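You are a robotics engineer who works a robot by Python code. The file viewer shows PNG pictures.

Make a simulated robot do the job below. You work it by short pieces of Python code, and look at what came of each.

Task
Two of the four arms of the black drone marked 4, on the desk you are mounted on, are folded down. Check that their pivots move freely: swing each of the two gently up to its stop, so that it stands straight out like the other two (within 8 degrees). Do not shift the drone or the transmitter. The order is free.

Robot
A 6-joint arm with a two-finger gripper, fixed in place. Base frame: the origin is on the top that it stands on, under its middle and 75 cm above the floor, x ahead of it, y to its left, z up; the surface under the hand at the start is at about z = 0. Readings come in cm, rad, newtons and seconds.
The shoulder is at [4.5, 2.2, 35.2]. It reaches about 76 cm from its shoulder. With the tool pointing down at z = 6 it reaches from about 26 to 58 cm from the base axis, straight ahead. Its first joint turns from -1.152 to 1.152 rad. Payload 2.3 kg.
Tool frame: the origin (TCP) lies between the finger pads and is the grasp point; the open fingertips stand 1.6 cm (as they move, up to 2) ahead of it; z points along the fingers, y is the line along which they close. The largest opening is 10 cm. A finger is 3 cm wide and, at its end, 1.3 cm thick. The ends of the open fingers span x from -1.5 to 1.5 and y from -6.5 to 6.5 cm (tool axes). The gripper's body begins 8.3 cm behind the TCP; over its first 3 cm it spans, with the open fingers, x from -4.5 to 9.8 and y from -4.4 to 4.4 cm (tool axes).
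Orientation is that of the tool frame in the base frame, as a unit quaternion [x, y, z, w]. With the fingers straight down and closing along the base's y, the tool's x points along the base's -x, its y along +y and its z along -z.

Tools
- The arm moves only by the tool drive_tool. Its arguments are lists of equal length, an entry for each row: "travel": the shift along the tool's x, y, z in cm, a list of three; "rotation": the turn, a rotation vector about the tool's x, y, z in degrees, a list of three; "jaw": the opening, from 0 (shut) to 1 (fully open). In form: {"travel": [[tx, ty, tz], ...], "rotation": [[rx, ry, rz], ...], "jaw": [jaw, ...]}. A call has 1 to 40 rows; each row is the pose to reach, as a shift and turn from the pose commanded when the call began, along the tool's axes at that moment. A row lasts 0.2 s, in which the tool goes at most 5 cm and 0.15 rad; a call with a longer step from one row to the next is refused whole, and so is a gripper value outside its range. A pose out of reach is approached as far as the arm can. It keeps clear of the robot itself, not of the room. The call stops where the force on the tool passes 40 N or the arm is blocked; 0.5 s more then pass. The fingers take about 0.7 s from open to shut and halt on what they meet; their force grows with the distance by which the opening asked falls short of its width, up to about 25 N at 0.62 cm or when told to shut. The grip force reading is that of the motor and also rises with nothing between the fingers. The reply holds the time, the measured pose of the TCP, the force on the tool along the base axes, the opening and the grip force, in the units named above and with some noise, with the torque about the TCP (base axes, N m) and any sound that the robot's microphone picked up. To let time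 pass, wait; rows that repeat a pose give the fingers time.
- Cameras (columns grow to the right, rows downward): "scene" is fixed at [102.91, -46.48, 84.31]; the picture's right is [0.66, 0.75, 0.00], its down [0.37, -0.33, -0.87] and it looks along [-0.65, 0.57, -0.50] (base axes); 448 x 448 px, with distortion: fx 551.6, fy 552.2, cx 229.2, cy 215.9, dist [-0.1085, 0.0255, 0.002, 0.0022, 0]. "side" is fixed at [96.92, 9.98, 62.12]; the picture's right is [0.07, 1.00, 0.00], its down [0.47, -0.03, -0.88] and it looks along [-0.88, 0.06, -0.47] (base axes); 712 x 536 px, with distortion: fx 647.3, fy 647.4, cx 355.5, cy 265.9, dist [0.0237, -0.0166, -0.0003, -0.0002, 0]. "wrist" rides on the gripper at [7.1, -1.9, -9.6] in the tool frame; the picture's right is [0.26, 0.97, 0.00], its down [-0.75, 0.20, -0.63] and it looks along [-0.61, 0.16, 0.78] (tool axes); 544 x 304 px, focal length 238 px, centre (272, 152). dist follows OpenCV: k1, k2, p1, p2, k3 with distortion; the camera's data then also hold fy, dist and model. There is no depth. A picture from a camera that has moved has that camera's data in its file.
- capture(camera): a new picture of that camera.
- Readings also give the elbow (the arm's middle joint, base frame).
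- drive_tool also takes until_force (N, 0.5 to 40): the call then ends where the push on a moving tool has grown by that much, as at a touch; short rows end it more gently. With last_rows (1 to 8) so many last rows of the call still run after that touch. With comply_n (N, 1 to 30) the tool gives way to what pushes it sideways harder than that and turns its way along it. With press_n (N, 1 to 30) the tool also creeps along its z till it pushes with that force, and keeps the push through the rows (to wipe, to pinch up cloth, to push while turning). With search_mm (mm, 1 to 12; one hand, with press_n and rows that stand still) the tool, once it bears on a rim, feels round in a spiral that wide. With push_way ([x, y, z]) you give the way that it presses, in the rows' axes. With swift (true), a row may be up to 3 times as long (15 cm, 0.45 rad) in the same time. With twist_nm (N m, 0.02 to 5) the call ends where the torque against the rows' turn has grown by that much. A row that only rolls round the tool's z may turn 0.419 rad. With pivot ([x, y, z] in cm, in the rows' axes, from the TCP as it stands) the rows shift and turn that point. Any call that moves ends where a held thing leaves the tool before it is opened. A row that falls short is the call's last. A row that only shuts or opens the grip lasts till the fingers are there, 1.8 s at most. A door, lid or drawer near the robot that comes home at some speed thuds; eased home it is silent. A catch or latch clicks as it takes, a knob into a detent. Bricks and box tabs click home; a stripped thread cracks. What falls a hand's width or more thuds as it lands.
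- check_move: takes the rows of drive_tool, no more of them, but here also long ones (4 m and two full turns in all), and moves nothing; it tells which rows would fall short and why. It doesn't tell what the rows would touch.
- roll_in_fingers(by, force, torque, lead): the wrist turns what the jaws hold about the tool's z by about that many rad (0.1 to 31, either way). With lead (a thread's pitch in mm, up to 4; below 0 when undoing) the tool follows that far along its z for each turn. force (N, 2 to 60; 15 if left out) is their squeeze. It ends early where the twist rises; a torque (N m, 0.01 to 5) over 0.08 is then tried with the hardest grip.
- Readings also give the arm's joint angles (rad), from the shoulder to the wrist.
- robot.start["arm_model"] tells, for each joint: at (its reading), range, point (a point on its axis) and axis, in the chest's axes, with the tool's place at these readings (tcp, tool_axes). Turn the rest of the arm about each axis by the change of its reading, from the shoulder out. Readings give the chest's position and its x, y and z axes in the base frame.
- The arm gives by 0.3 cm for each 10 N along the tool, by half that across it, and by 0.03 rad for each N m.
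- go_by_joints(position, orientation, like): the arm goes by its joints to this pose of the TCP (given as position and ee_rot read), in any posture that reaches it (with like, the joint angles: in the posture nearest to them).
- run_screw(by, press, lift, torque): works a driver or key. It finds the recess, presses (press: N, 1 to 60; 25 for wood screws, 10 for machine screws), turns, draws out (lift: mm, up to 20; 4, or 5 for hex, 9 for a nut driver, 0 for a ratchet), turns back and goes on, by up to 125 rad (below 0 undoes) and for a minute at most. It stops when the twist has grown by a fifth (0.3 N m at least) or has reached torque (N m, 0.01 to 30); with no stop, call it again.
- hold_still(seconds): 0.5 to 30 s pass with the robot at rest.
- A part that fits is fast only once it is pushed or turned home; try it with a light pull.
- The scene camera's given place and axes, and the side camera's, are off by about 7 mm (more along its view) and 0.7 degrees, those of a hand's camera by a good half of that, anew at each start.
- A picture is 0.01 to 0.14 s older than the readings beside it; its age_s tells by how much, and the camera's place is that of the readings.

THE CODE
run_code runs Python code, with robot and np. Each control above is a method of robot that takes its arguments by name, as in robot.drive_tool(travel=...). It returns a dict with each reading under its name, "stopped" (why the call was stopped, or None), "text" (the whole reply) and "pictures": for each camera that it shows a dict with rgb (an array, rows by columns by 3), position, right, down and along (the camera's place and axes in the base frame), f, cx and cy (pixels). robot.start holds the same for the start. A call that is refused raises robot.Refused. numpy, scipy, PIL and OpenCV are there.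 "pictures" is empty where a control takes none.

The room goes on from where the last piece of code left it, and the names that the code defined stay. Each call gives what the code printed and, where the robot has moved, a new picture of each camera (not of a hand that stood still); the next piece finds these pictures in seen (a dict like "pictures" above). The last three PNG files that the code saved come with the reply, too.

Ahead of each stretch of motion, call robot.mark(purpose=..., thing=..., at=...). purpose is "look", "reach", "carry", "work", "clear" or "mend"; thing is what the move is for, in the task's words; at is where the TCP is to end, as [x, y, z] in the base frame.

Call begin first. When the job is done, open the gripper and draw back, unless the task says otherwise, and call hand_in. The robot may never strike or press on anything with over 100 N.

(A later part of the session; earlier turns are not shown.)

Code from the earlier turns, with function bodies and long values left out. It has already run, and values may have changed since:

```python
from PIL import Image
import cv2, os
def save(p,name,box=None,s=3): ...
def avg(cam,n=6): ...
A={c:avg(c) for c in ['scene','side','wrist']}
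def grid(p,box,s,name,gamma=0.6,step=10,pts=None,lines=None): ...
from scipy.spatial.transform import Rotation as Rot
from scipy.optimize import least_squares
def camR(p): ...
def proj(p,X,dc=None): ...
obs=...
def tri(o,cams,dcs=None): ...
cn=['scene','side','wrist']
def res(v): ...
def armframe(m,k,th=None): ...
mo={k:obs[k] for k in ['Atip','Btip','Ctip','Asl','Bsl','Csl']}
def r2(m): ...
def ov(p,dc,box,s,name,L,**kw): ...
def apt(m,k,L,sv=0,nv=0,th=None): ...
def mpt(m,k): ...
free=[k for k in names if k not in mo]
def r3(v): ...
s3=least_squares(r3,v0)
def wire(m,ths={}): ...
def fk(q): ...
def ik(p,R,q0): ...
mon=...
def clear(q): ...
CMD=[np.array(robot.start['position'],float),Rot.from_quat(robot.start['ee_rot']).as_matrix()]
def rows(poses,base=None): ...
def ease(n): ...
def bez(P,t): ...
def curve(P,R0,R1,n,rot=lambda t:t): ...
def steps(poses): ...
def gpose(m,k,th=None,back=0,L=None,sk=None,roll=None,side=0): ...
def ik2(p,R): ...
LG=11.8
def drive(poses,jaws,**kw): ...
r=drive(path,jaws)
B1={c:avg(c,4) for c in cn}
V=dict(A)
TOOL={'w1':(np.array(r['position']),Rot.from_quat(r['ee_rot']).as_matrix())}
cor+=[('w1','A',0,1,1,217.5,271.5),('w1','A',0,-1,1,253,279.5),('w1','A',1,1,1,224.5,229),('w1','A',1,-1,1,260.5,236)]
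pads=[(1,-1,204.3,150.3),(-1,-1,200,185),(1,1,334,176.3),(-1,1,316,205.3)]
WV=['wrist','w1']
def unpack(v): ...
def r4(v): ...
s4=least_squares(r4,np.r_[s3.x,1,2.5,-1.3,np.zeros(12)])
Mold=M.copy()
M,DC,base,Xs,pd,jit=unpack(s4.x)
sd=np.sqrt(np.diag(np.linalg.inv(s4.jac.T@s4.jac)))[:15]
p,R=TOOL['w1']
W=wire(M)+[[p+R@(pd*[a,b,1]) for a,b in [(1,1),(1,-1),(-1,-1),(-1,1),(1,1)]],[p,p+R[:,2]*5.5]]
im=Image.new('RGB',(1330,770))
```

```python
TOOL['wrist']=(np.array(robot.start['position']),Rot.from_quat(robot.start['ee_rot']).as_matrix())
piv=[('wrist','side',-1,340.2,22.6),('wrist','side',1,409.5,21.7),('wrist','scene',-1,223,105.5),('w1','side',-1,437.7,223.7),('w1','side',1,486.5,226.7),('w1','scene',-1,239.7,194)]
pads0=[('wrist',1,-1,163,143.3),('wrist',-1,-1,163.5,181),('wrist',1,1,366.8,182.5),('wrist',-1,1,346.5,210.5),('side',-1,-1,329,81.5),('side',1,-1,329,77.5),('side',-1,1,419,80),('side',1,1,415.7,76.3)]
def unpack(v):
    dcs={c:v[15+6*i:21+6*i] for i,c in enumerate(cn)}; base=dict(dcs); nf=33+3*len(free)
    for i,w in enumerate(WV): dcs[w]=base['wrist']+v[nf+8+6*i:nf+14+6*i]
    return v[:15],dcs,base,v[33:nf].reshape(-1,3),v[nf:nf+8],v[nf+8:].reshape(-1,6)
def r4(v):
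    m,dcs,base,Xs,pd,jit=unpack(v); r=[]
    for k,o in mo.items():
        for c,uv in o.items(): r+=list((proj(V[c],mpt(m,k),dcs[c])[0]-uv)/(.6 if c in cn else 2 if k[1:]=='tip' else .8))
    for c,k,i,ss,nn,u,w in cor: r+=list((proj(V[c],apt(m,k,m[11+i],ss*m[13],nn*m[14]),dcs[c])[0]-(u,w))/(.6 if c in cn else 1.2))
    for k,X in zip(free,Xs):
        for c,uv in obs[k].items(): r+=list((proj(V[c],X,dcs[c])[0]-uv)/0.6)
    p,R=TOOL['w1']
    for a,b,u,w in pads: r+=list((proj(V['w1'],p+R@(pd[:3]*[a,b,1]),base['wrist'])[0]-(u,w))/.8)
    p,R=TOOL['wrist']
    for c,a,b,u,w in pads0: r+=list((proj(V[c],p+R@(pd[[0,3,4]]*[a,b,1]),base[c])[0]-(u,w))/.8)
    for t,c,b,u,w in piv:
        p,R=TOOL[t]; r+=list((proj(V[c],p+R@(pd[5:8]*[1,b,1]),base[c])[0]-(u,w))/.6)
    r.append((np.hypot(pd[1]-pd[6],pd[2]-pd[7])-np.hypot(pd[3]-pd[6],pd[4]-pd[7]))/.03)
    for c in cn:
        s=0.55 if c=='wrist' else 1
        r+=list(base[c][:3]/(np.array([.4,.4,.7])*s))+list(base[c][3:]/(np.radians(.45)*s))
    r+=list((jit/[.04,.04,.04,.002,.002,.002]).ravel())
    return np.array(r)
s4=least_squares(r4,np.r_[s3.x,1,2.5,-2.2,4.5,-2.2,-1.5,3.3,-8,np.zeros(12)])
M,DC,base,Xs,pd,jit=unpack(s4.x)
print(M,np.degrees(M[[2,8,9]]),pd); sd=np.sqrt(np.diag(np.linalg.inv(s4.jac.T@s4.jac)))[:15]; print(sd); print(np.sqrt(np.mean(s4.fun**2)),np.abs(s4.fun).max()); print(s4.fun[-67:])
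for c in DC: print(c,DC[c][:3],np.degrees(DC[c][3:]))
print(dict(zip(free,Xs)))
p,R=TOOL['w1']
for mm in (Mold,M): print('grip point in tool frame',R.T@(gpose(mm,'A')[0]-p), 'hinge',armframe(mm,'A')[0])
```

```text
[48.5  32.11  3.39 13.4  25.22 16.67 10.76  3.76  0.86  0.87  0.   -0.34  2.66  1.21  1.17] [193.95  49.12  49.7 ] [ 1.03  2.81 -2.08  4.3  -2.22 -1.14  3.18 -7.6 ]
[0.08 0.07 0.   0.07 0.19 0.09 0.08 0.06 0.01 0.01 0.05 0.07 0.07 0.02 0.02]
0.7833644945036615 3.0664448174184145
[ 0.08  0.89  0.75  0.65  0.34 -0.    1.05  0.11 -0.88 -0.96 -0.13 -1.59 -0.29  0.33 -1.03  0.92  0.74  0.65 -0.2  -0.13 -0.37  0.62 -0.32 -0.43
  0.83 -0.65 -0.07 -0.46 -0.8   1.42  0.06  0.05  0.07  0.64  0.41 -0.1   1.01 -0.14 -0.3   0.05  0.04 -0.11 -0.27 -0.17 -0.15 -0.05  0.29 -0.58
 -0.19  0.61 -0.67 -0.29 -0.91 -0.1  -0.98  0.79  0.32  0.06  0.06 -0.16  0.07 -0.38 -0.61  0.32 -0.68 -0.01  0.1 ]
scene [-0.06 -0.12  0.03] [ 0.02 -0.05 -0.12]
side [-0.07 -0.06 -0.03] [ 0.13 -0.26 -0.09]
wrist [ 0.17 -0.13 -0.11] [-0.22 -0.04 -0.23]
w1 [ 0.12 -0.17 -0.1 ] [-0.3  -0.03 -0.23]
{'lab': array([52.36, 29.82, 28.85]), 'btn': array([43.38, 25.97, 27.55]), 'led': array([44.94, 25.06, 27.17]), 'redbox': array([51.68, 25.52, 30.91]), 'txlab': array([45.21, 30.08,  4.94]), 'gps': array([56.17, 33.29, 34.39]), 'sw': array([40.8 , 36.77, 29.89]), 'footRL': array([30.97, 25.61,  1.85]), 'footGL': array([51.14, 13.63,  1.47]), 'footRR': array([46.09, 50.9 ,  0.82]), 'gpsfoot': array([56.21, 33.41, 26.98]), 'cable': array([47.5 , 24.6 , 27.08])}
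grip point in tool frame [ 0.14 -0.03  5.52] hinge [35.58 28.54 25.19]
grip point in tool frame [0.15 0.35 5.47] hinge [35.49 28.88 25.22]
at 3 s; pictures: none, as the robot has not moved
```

```python
pg,Rg=gpose(M,'A')
path=curve([CMD[0],pg-2.5*Rg[:,2],pg],CMD[1],Rg,6)+[(pg,Rg)]*4
jaws=list(0.5-0.13*ease(6))+[0.31,0.26,0.225,0.225]
robot.mark(purpose='reach',thing='folded arm of the drone nearer the robot',at=pg.tolist())
r=drive(path,jaws)
B2={c:avg(c,3) for c in cn}
ov(B2['wrist'],DC['w1'],(0,0,544,304),2.8,'a.png',wire(M),step=0)
```

```text
time_s: 6.2
position: [28.02, 27.03, 16.21]
ee_rot: [-0.051, 0.985, -0.063, 0.155]
wrist_force: [-1.9, -0.4, 0.7]
mean force: [-0.67, 0.52, -0.18]
moment: [-0.02, 0.03, -0.05]
opening: 2.66
gripper_force: 13.6
joint angles: [-0.942, 0.625, 0.0, 2.121, -0.855, 0.431, 1.628]
elbow: [14.41, 19.71, 58.04]
joints allow a turn about the tool's z of: [1.396, -4.538]
chest position: [-0.04, -0.03, 35.18]
chest axes: [[1.0, 0.0, 0.0], [0.0, 1.0, 0.0], [0.0, 0.0, 1.0]]
cmd-meas [-0.03 -0.01  0.09] [ 0.23 -0.17  0.16]
at 6 s; pictures: scene, wrist, side, a.png
```

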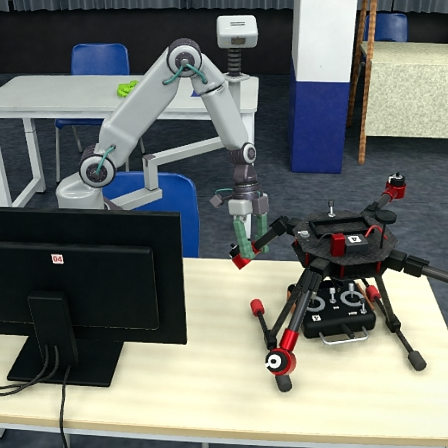

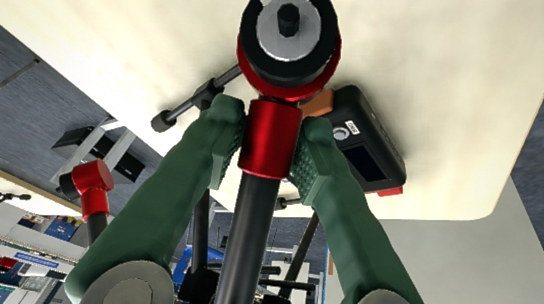

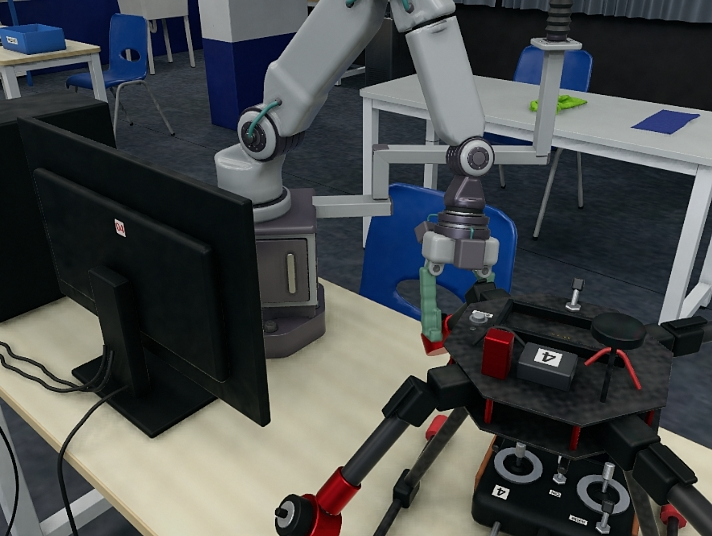

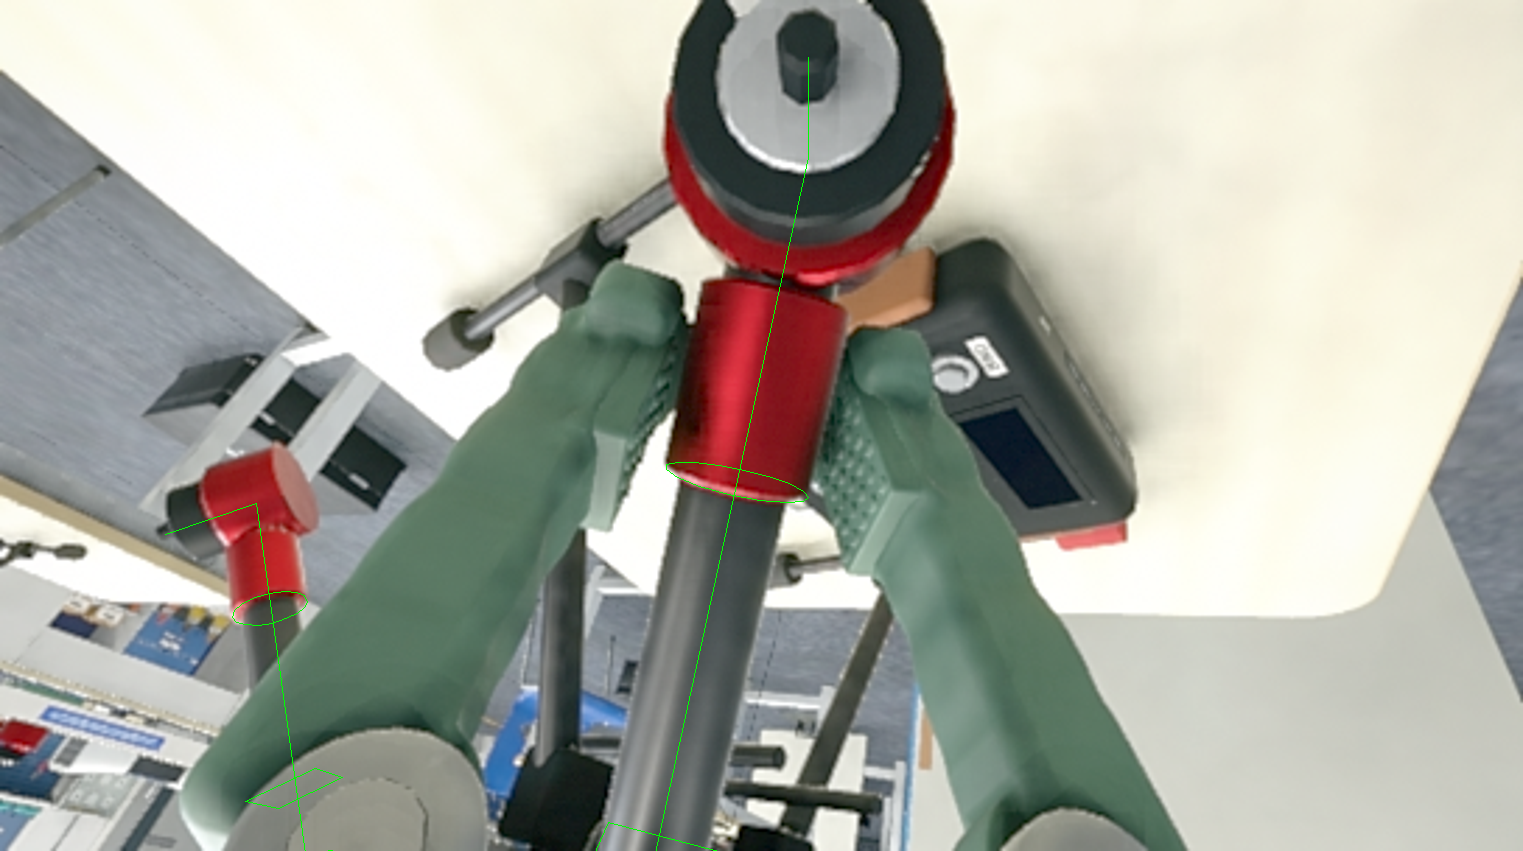

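```python
def shift(P,ref=A):
    out={}
    for c,nm,(u,v),h in [('side','label',(548,357),18),('side','gps',(618,330),26),('side','tx',(500,492),12),('side','footR',(673,517),13),('scene','label',(354,239),10),('scene','footGR',(417,360),12),('scene','motorC',(396,184),13),('scene','tx',(352,297),12)]:
        g=lambda p:cv2.cvtColor(p['rgb'],cv2.COLOR_RGB2GRAY).astype(np.float32)
        T=g(ref[c])[v-h:v+h,u-h:u+h]; w=np.array([[1,0,u-h],[0,1,v-h]],np.float32)
        try:
            cc,w=cv2.findTransformECC(T,g(P[c]),w,cv2.MOTION_TRANSLATION,(3,100,1e-5),None,3); out[c+':'+nm]=(round(float(w[0,2]-u+h),2),round(float(w[1,2]-v+h),2),round(cc,2))
        except cv2.error: out[c+':'+nm]=None
    print('px shifts',out)
def rep(r,k,th):
    H,u,n,s=armframe(M,k,th); F=np.array(r.get('mean force',r['wrist_force'])); T=np.array(r['moment']); p=np.array(r['position'])
    d=armframe(M,k,0)[1]; e=p-H
    print('angle of TCP',np.degrees(np.arctan2(-e[2],e@d)),'radius',np.hypot(e[2],e@d),'side',e@s,'F(u,n,s)',np.array([F@u,F@n,F@s]),'hinge torque',(T+np.cross(e/100,F))@s)
shift(B2)
th0=M[8]; th1=np.radians(6); JG=0.225
path=[gpose(M,'A',th0+(th1-th0)*t) for t in ease(16)]; path+=[path[-1]]*2
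print(steps(path),robot.check_move(**rows(path),jaw=[JG]*len(path))['text'])
robot.mark(purpose='work',thing='folded arm of the drone nearer the robot',at=gpose(M,'A',0)[0].tolist())
r=drive(path,[JG]*len(path),until_force=8)
rep(r,'A',th1)
B3={c:avg(c,3) for c in cn}; shift(B3)
W=wire(M,{'A':th1})
ov(B3['wrist'],DC['w1'],(0,0,544,304),2.4,'a.png',W,step=0)
ov(B3['scene'],DC['scene'],(190,140,448,400),4.5,'b.png',W,step=0)
```

```text
px shifts {'side:label': (-0.14, 0.05, 1.0), 'side:gps': (-0.18, -0.03, 1.0), 'side:tx': (-0.0, 0.01, 1.0), 'side:footR': (-0.21, -0.11, 0.98), 'scene:label': (-0.01, 0.03, 1.0), 'scene:footGR': (-0.04, -0.11, 1.0), 'scene:motorC': (-0.22, -0.03, 0.99), 'scene:tx': (0.04, 0.01, 1.0)}
(np.float64(0.8660577042428231), 0.07341120408892339) every row is in reach
time_s: 10.9
position: [24.34, 26.09, 24.27]
ee_rot: [-0.086, 0.966, -0.124, -0.209]
wrist_force: [3.1, 0.1, -0.3]
mean force: [3.64, 0.0, -0.42]
moment: [0.14, 0.01, 0.04]
opening: 2.66
gripper_force: 13.4
joint angles: [-0.78, 0.668, 0.0, 1.613, 0.075, 1.349, 0.569]
elbow: [18.16, 17.82, 57.01]
joints allow a turn about the tool's z of: [2.443, -3.491]
chest position: [-0.04, -0.03, 35.18]
chest axes: [[1.0, 0.0, 0.0], [0.0, 1.0, 0.0], [0.0, 0.0, 1.0]]
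cmd-meas [-0.24 -0.04 -0.28] [-0.2   0.08 -0.22]
angle of TCP 4.726565236844226 radius 11.529971380031277 side 0.02361645618582761 F(u,n,s) [-3.47 -0.79  0.88] hinge torque 0.10586356671105938
px shifts {'side:label': (0.73, 0.85, 1.0), 'side:gps': (0.85, 0.84, 0.99), 'side:tx': (0.01, 0.0, 1.0), 'side:footR': (0.67, 0.98, 0.97), 'scene:label': (0.64, 0.23, 0.99), 'scene:footGR': (0.58, 0.2, 1.0), 'scene:motorC': (0.5, 0.13, 0.99), 'scene:tx': (0.03, 0.02, 1.0)}
at 11 s; pictures: scene, wrist, side, a.png, b.png
```

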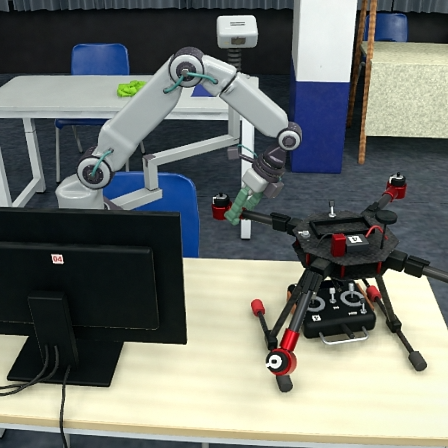

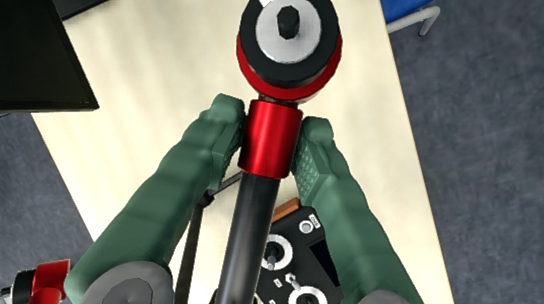

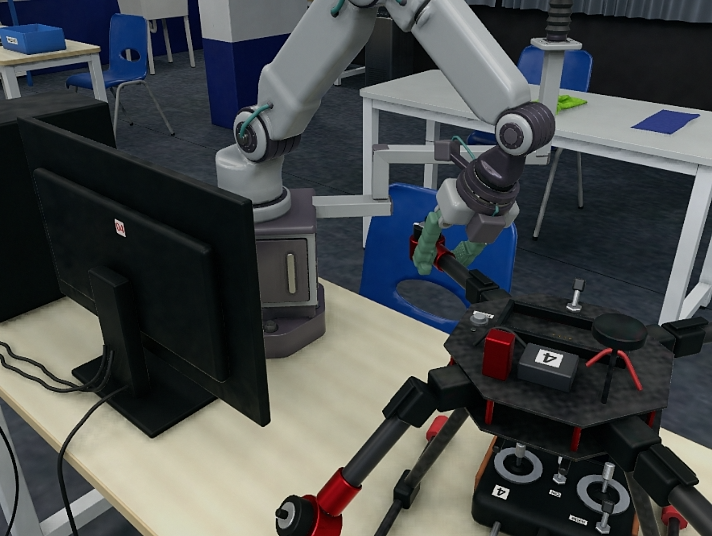

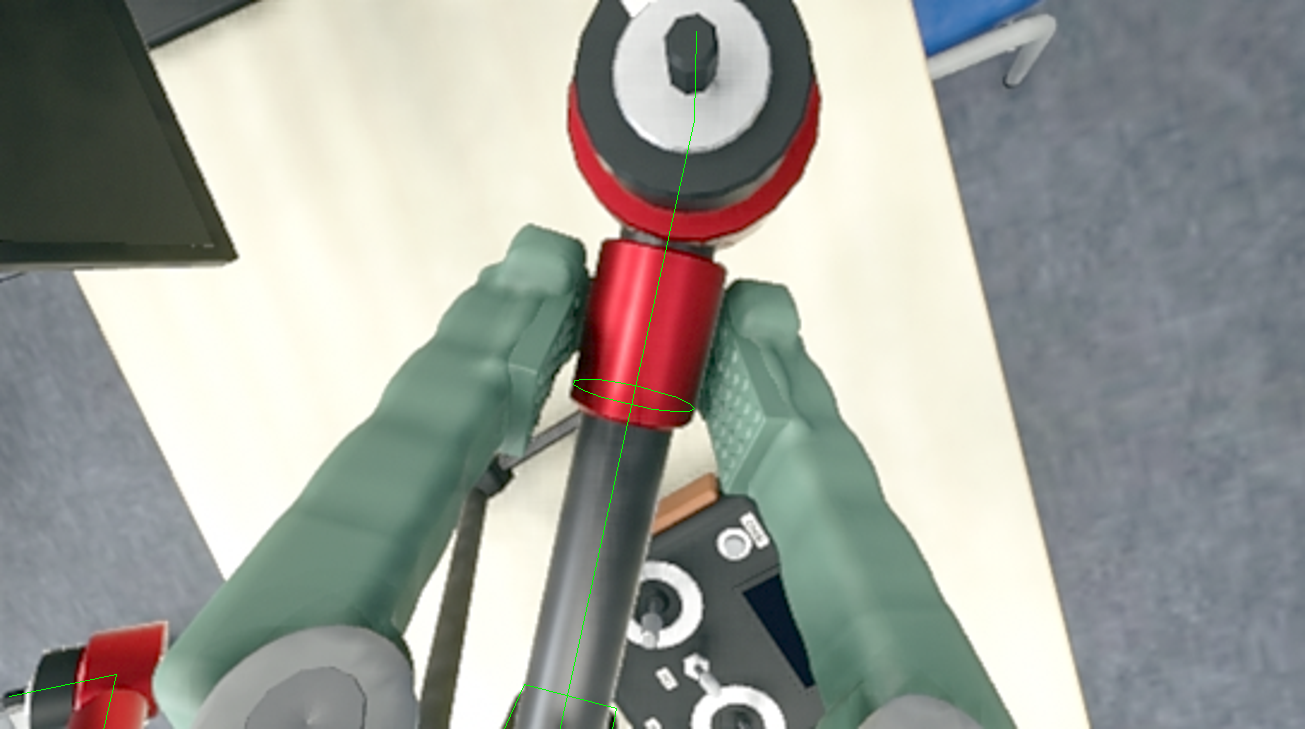

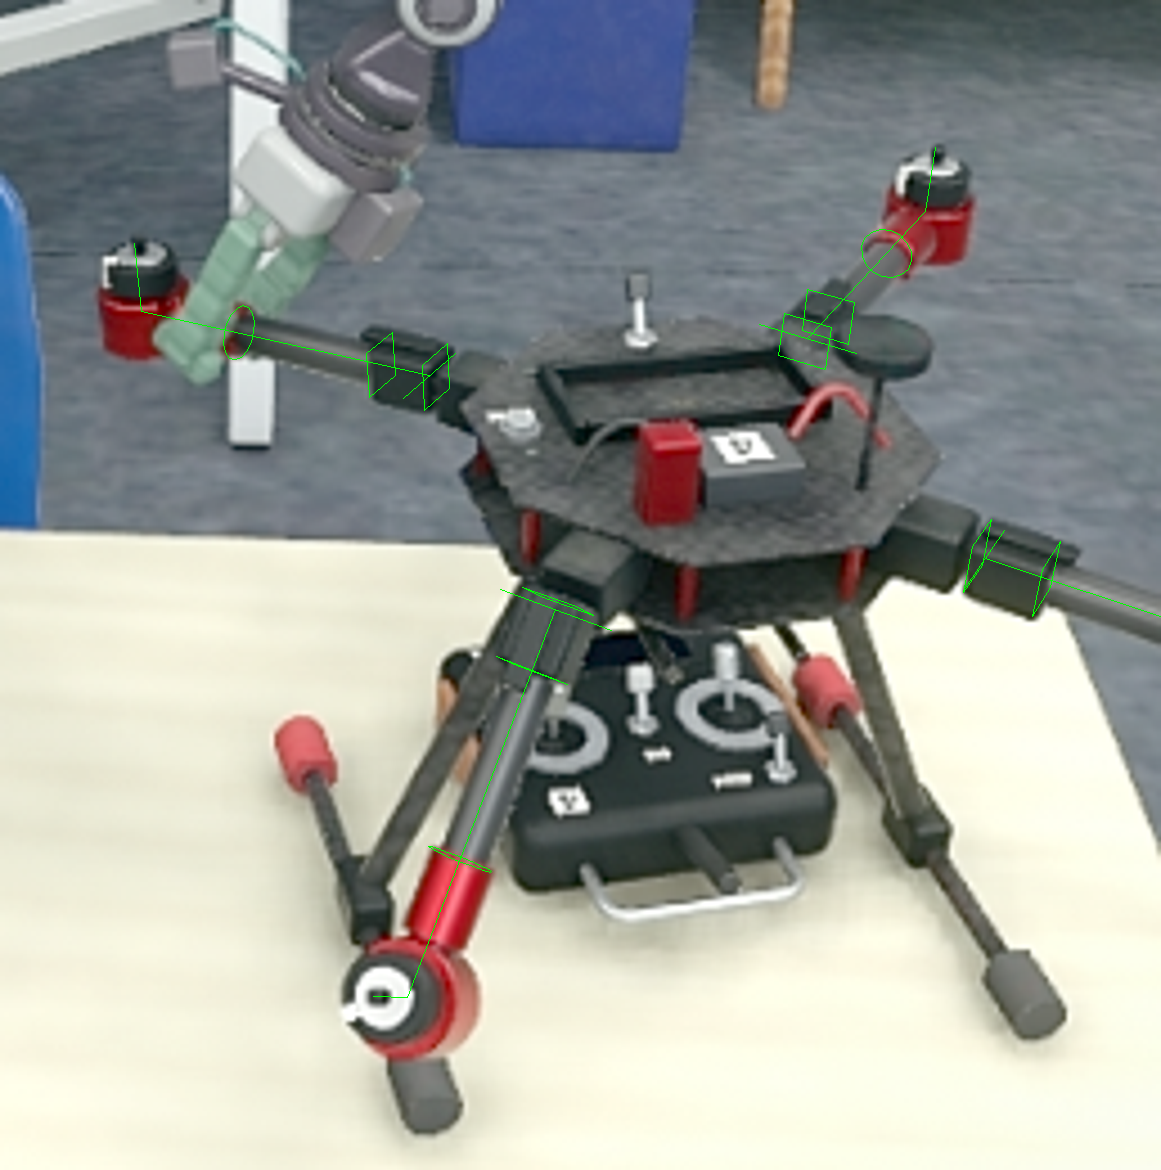

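```python
th2=np.radians(-1.5); n=13
path=[gpose(M,'A',th1+(th2-th1)*t,L=LG-0.12*min(1,3*t)) for t in np.arange(1,n+1)/n]
r=drive(path,[JG]*len(path),until_force=2.5)
print(r['stopped']); rep(r,'A',0)
B4={c:avg(c,3) for c in cn}; shift(B4)
W=wire(M,{'A':0})
ov(B4['scene'],DC['scene'],(190,140,448,400),4.5,'b.png',W,step=0)
ov(B4['side'],DC['side'],(390,190,560,340),7,'a.png',W,step=0)
```

```text
time_s: 12.1
position: [24.19, 26.12, 24.71]
ee_rot: [-0.088, 0.963, -0.126, -0.221]
wrist_force: [0.9, 0.6, 0.5]
moment: [0.03, 0.05, 0.07]
opening: 2.66
gripper_force: 13.4
joint angles: [-0.775, 0.674, 0.0, 1.592, 0.084, 1.386, 0.559]
elbow: [17.93, 18.04, 57.04]
joints allow a turn about the tool's z of: [2.443, -3.491]
chest position: [-0.04, -0.03, 35.18]
chest axes: [[1.0, 0.0, 0.0], [0.0, 1.0, 0.0], [0.0, 0.0, 1.0]]
stopped in row 3: the force on the tool changed by as much as was asked; the commanded pose now lies on the row's line, as far along as the tool got
cmd-meas [0. 0. 0.] [0. 0. 0.]
stopped in row 3: the force on the tool changed by as much as was asked; the commanded pose now lies on the row's line, as far along as the tool got
angle of TCP 2.5115003074535007 radius 11.640289078477098 side -0.04165372702884793 F(u,n,s) [-1.02  0.5  -0.37] hinge torque -0.0942474690482534
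px shifts {'side:label': (0.72, 0.87, 1.0), 'side:gps': (0.86, 0.81, 0.99), 'side:tx': (-0.0, 0.01, 1.0), 'side:footR': (0.69, 0.94, 0.98), 'scene:label': (0.65, 0.25, 0.99), 'scene:footGR': (0.57, 0.22, 1.0), 'scene:motorC': (0.53, 0.18, 0.99), 'scene:tx': (0.04, 0.02, 1.0)}
at 12 s; pictures: scene, wrist, side, b.png, a.png
```

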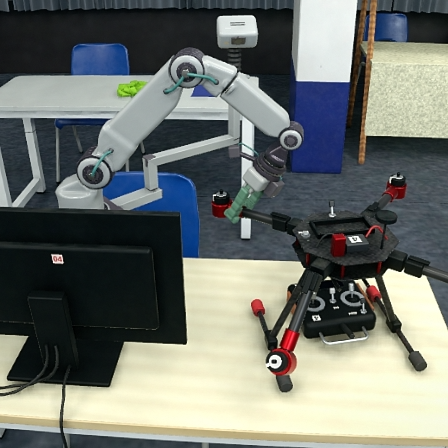

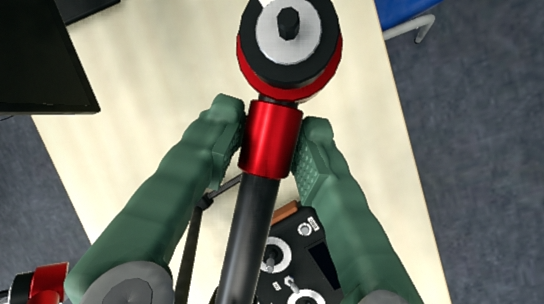

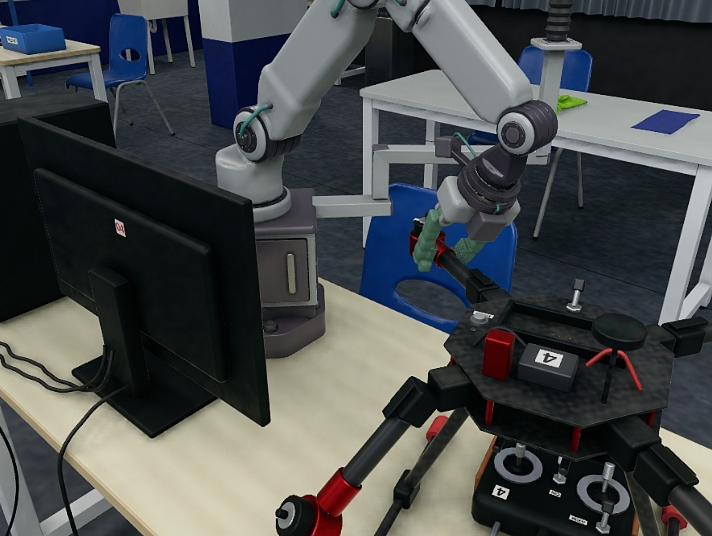

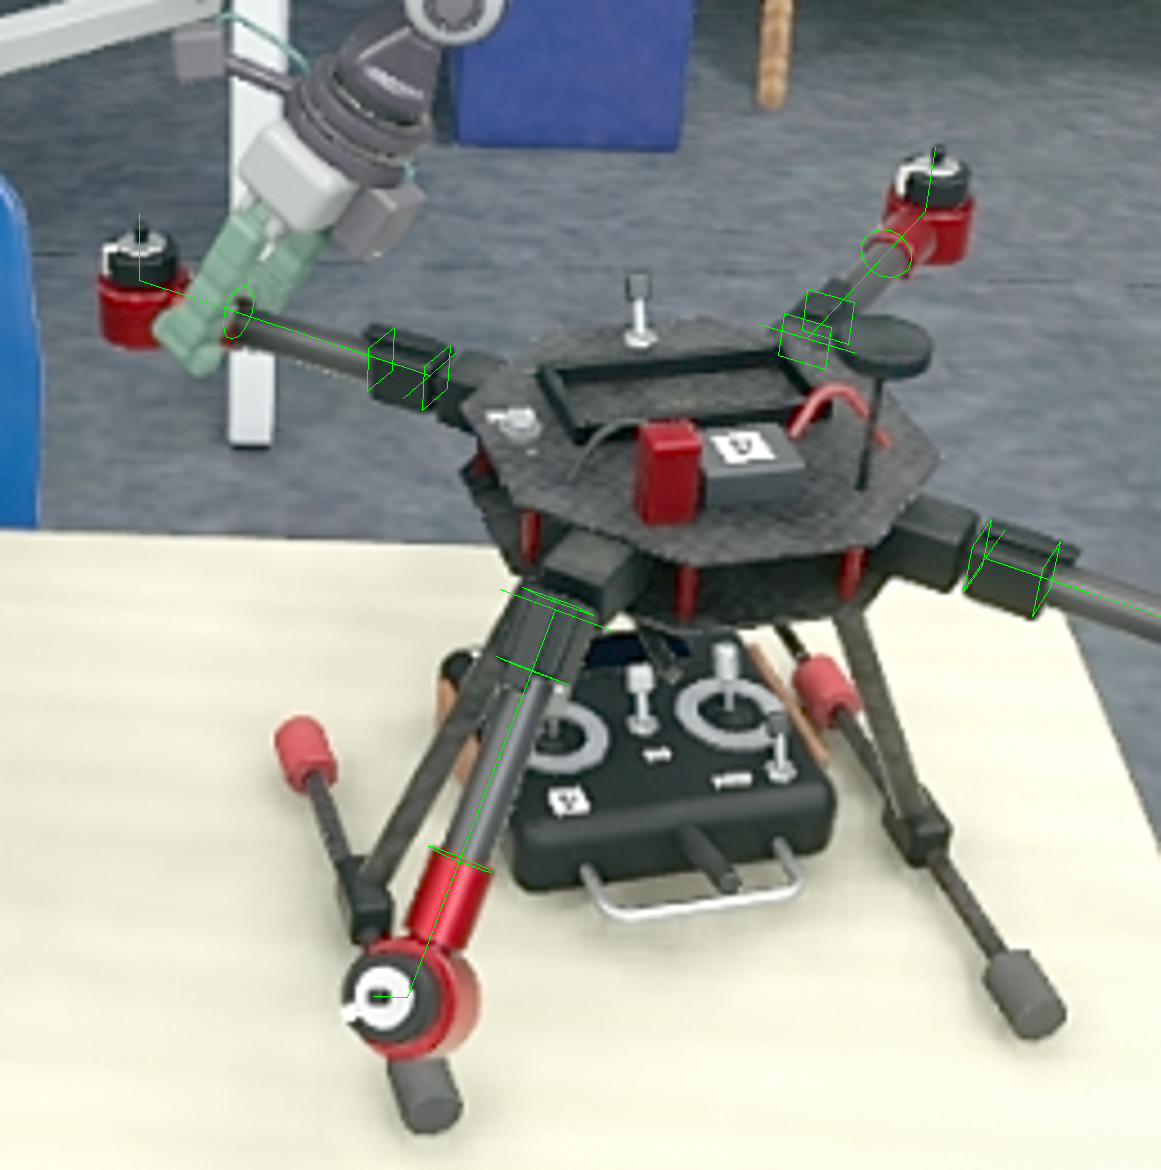

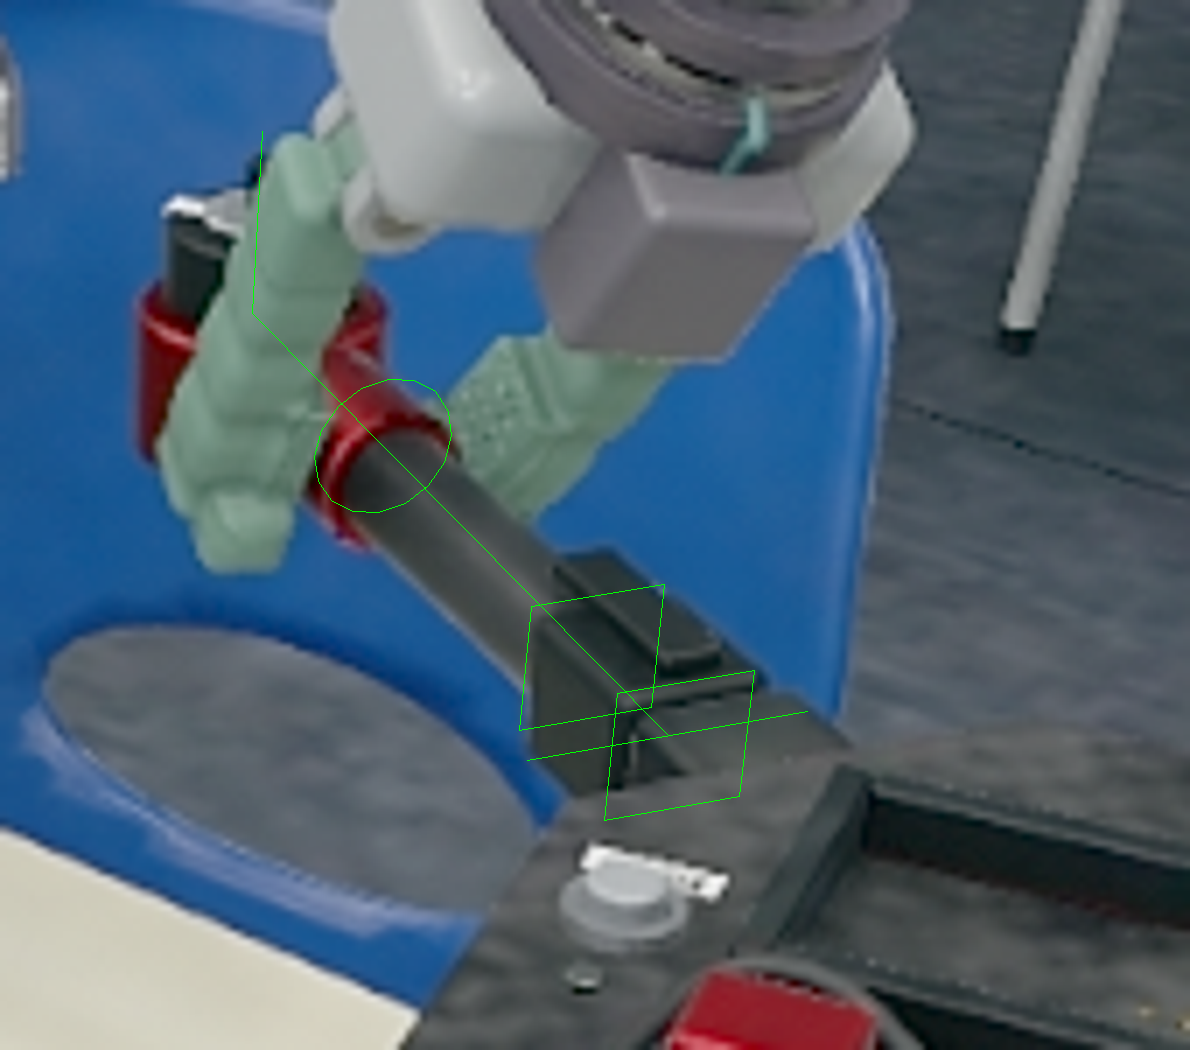

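```python
M0=M.copy(); M[0]+=0.16; M[1]+=0.08
def arc(k,deg,n,prof=None):
    H,u,nn,s=armframe(M,k,0); out=[]
    for t in (np.arange(1,n+1)/n if prof is None else prof):
        Q=Rot.from_rotvec(-s*np.radians(deg)*t).as_matrix(); out.append((H+Q@(CMD[0]-H),Q@CMD[1]))
    return out
path=arc('A',4.0,9); print(path[-1][0]-CMD[0])
r=drive(path,[JG]*len(path),until_force=3)
print(r['stopped']); rep(r,'A',0)
B4={c:avg(c,3) for c in cn}; shift(B4)
W=wire(M,{'A':0})
ov(B4['scene'],DC['scene'],(190,140,448,400),4.5,'b.png',W,step=0)
ov(B4['side'],DC['side'],(390,190,560,340),7,'a.png',W,step=0)
```

```text
[-0.01 -0.    0.82]
time_s: 13.2
position: [24.28, 26.2, 25.03]
ee_rot: [-0.088, 0.96, -0.128, -0.232]
wrist_force: [-0.5, 0.4, -0.1]
moment: [0.02, 0.07, 0.07]
opening: 2.66
gripper_force: 13.6
joint angles: [-0.771, 0.684, 0.0, 1.566, 0.089, 1.422, 0.55]
elbow: [18.42, 17.91, 56.67]
joints allow a turn about the tool's z of: [2.443, -3.491]
chest position: [-0.04, -0.03, 35.18]
chest axes: [[1.0, 0.0, 0.0], [0.0, 1.0, 0.0], [0.0, 0.0, 1.0]]
heard: click
stopped in row 3: the force on the tool changed by as much as was asked; the commanded pose now lies on the row's line, as far along as the tool got
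cmd-meas [0. 0. 0.] [0. 0. 0.]
stopped in row 3: the force on the tool changed by as much as was asked; the commanded pose now lies on the row's line, as far along as the tool got
angle of TCP 0.930972003593888 radius 11.698588438275335 side -0.05852590228289143 F(u,n,s) [ 0.39 -0.1  -0.51] hinge torque -0.052157657456606006
px shifts {'side:label': (0.82, 0.98, 1.0), 'side:gps': (0.97, 0.89, 0.99), 'side:tx': (-0.01, 0.01, 1.0), 'side:footR': (0.73, 0.91, 0.97), 'scene:label': (0.68, 0.23, 0.99), 'scene:footGR': (0.62, 0.2, 1.0), 'scene:motorC': (0.49, 0.19, 0.99), 'scene:tx': (0.03, 0.02, 1.0)}
at 13 s; pictures: scene, wrist, side, b.png, a.png
```

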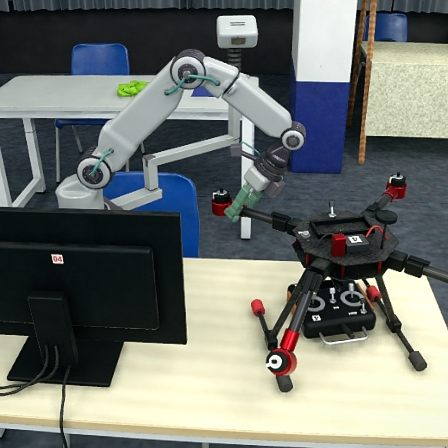

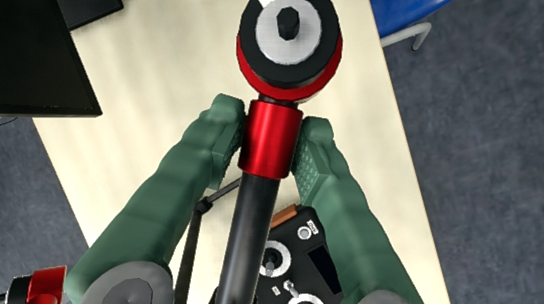

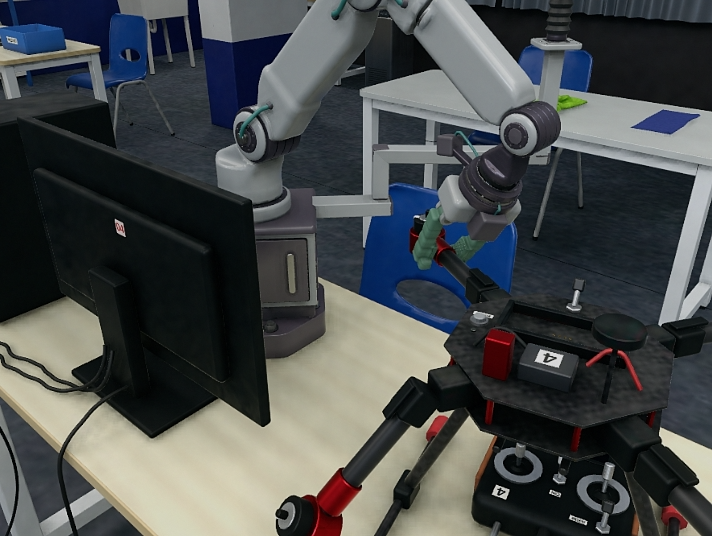

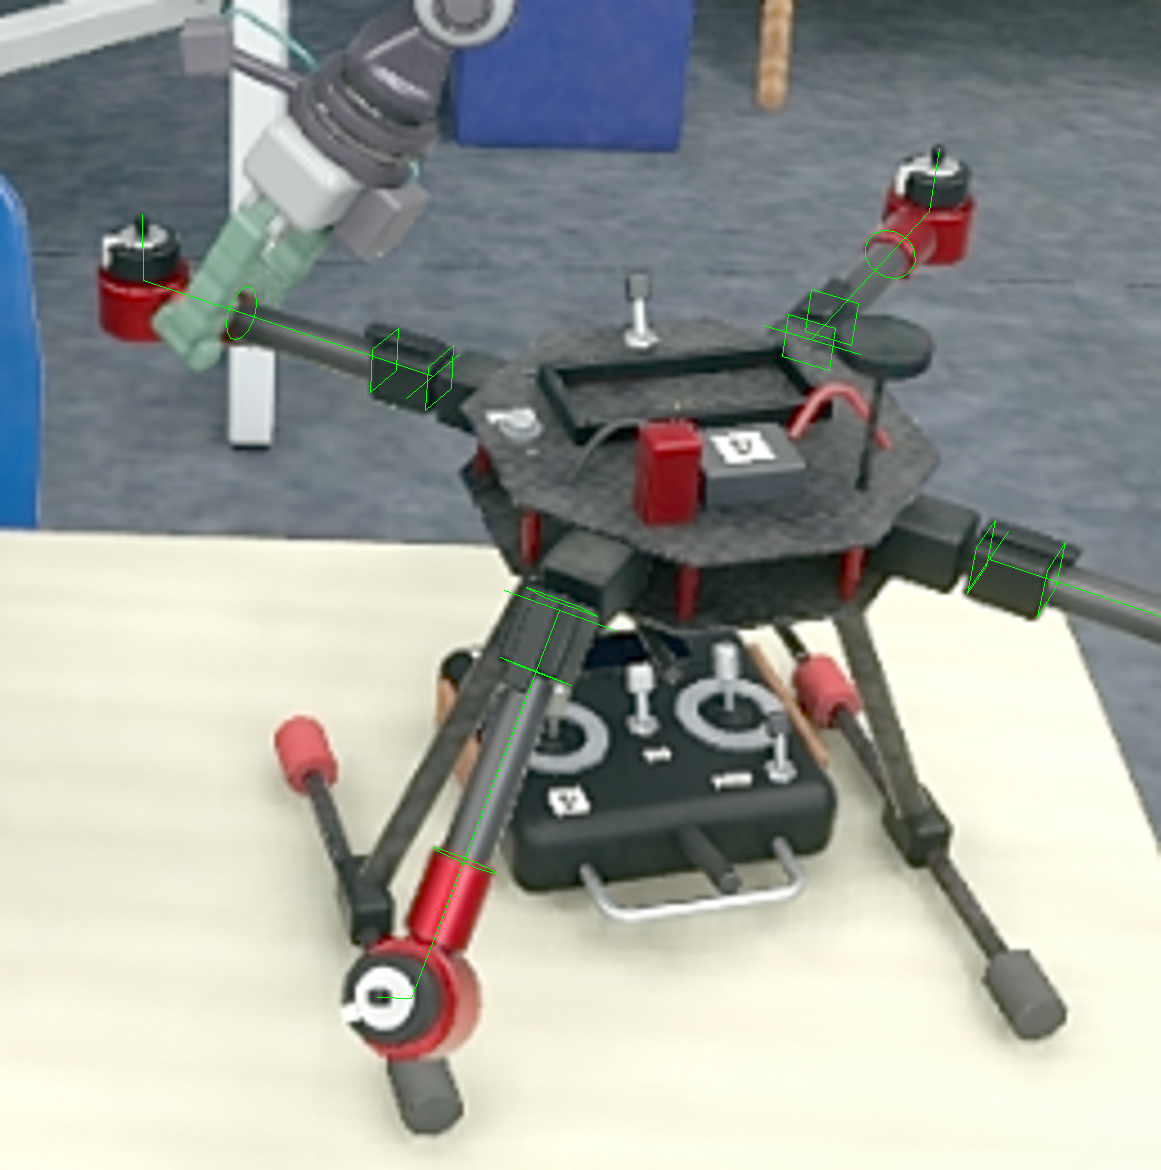

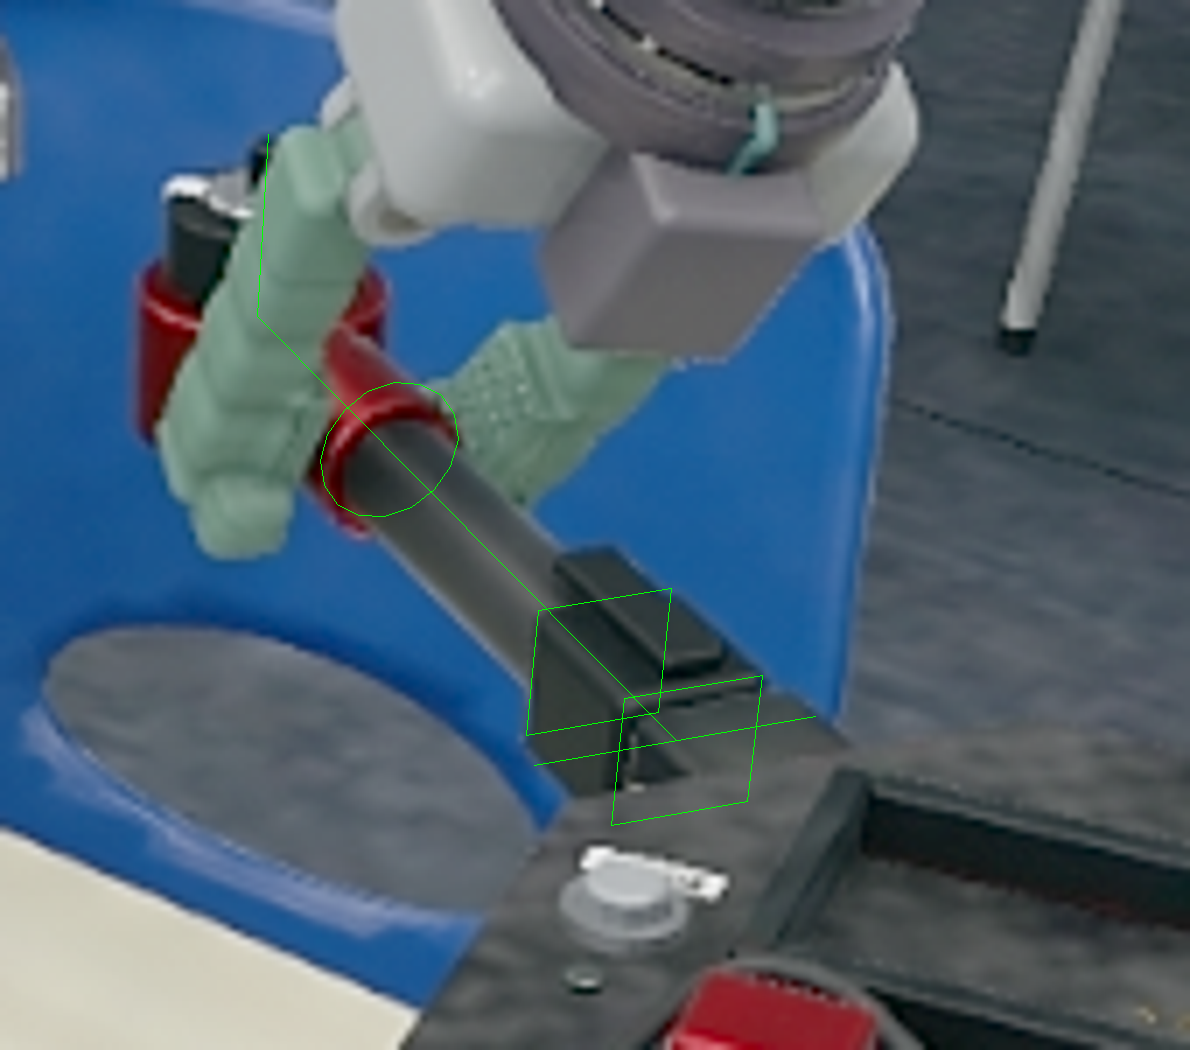

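```python
p0,R0=CMD[0].copy(),CMD[1].copy()
path=[(p0,R0)]*2+[(p0-6.5*t*R0[:,2],R0) for t in ease(5)]
jaws=[0.36,0.46]+[0.5]*5
robot.mark(purpose='clear',thing='raised arm of the drone nearer the robot',at=path[-1][0].tolist())
r=drive(path,jaws)
B5={c:avg(c,4) for c in cn}; shift(B5)
W=wire(M,{'A':0})
ov(B5['scene'],DC['scene'],(190,140,448,400),4.5,'b.png',W,step=0)
ov(B5['wrist'],DC['w1'],(0,0,544,304),2.4,'a.png',W,step=0)
def handpts(p,R):
    L=[[x,y,z] for x in(-1.5,1.5) for y in(-4,4) for z in(2,-3)]+[[x,y,z] for x in(-4.5,9.8) for y in(-4.4,4.4) for z in(-8.3,-12.5)]
    return p+np.array(L)@R.T
def dronepts(m,ths):
    L=[apt(m,k,l,0,nv,th=ths.get(k)) for k in 'ABCD' for l in np.arange(0,19,1.) for nv in ([0,1.5] if l<15 else [0,2,3.7])]
    L+=[[m[0]+rr*np.cos(a),m[1]+rr*np.sin(a),27.2] for rr in (4,8,11) for a in np.arange(0,6.3,.3)]+[Xs[free.index(k)] for k in('redbox','gps','sw')]
    return np.array(L)
pp,Rp=gpose(M,'B',back=5.5)
path=curve([CMD[0],CMD[0]+[4,-1,7],[44,16,39],pp-11*Rp[:,2],pp],CMD[1],Rp,19)
print(steps(path),robot.check_move(**rows(path),jaw=[.5]*len(path))['text'])
q=np.array(r['joint angles']); D=dronepts(M,{'A':0})
for p,R in path:
    q=ik(p,R,q); h=handpts(p,R); print(p,q,'links-mon',round(clear(q),1),'hand-mon',np.linalg.norm(h[:,None]-mon,axis=2).min().round(1),'hand-drone',np.linalg.norm(h[:,None]-D,axis=2).min().round(1))
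```

```text
time_s: 16.4
position: [26.89, 28.04, 30.29]
ee_rot: [-0.085, 0.959, -0.13, -0.235]
wrist_force: [-0.7, 0.8, -0.7]
moment: [-0.01, 0.01, 0.02]
opening: 4.97
gripper_force: 0.1
joint angles: [-0.759, 0.717, 0.0, 1.271, 0.086, 1.693, 0.569]
elbow: [19.16, 18.05, 56.26]
joints allow a turn about the tool's z of: [2.443, -3.491]
chest position: [-0.04, -0.03, 35.18]
chest axes: [[1.0, 0.0, 0.0], [0.0, 1.0, 0.0], [0.0, 0.0, 1.0]]
cmd-meas [0.14 0.02 0.33] [ 0.34 -0.29  0.31]
px shifts {'side:label': (0.82, 0.96, 1.0), 'side:gps': (0.97, 0.9, 0.99), 'side:tx': (-0.0, 0.01, 1.0), 'side:footR': (0.88, 0.96, 0.97), 'scene:label': (0.65, 0.26, 0.99), 'scene:footGR': (0.58, 0.2, 1.0), 'scene:motorC': (0.49, 0.16, 0.99), 'scene:tx': (0.02, 0.01, 1.0)}
(np.float64(3.778142343819694), 0.1404050277318506) every row is in reach
[27.14 28.03 30.81] [-0.76  0.71 -0.    1.26  0.08  1.7   0.55] links-mon 22.3 hand-mon 21.0 hand-drone 4.1
[27.5  27.91 31.35] [-0.76  0.69  0.    1.25  0.07  1.71  0.52] links-mon 22.3 hand-mon 20.9 hand-drone 4.6
[28.18 27.61 32.18] [-0.75  0.68  0.    1.24  0.05  1.71  0.47] links-mon 22.2 hand-mon 20.5 hand-drone 4.7
[29.25 27.02 33.18] [-0.74  0.65  0.    1.22  0.02  1.71  0.39] links-mon 22.1 hand-mon 19.6 hand-drone 4.8
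[30.78 26.04 34.21] [-0.71  0.63  0.    1.21 -0.01  1.7   0.28] links-mon 21.9 hand-mon 18.2 hand-drone 5.1
[32.78 24.6  35.11] [-0.67  0.6   0.    1.21 -0.05  1.67  0.15] links-mon 21.2 hand-mon 16.6 hand-drone 5.6
[35.18 22.7  35.71] [-0.61  0.57  0.    1.22 -0.08  1.62 -0.01] links-mon 19.4 hand-mon 15.0 hand-drone 6.7
[37.88 20.44 35.89] [-0.54  0.55 -0.    1.23 -0.09  1.55 -0.19] links-mon 16.4 hand-mon 12.8 hand-drone 7.6
[40.7  17.98 35.56] [-0.46  0.54 -0.    1.25 -0.09  1.46 -0.39] links-mon 13.0 hand-mon 10.8 hand-drone 7.1
[43.44 15.53 34.68] [-0.37  0.54  0.    1.28 -0.06  1.35 -0.59] links-mon 10.4 hand-mon 9.5 hand-drone 6.8
[45.94 13.32 33.31] [-0.29  0.56  0.    1.3  -0.02  1.24 -0.8 ] links-mon 9.7 hand-mon 6.4 hand-drone 7.1
[48.07 11.52 31.54] [-0.22  0.59  0.    1.32  0.04  1.14 -1.01] links-mon 10.9 hand-mon 6.5 hand-drone 7.4
[49.76 10.25 29.52] [-0.16  0.63 -0.    1.34  0.12  1.05 -1.2 ] links-mon 13.2 hand-mon 8.9 hand-drone 6.9
[51.01  9.53 27.44] [-0.12  0.68 -0.    1.35  0.2   0.97 -1.39] links-mon 15.5 hand-mon 11.1 hand-drone 6.2
[51.87  9.29 25.47] [-0.09  0.73  0.    1.35  0.28  0.92 -1.55] links-mon 14.7 hand-mon 13.0 hand-drone 5.4
[52.42  9.39 23.77] [-0.07  0.77  0.    1.36  0.35  0.87 -1.68] links-mon 14.0 hand-mon 14.3 hand-drone 4.6
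[52.73  9.65 22.46] [-0.06  0.8  -0.    1.36  0.4   0.85 -1.78] links-mon 13.5 hand-mon 14.4 hand-drone 4.0
[52.88  9.89 21.64] [-0.06  0.82 -0.    1.36  0.43  0.83 -1.84] links-mon 13.1 hand-mon 14.4 hand-drone 3.8
[52.93  9.98 21.36] [-0.06  0.83  0.    1.36  0.45  0.83 -1.86] links-mon 13.0 hand-mon 14.4 hand-drone 3.7
at 16 s; pictures: scene, wrist, side, b.png, a.png
```

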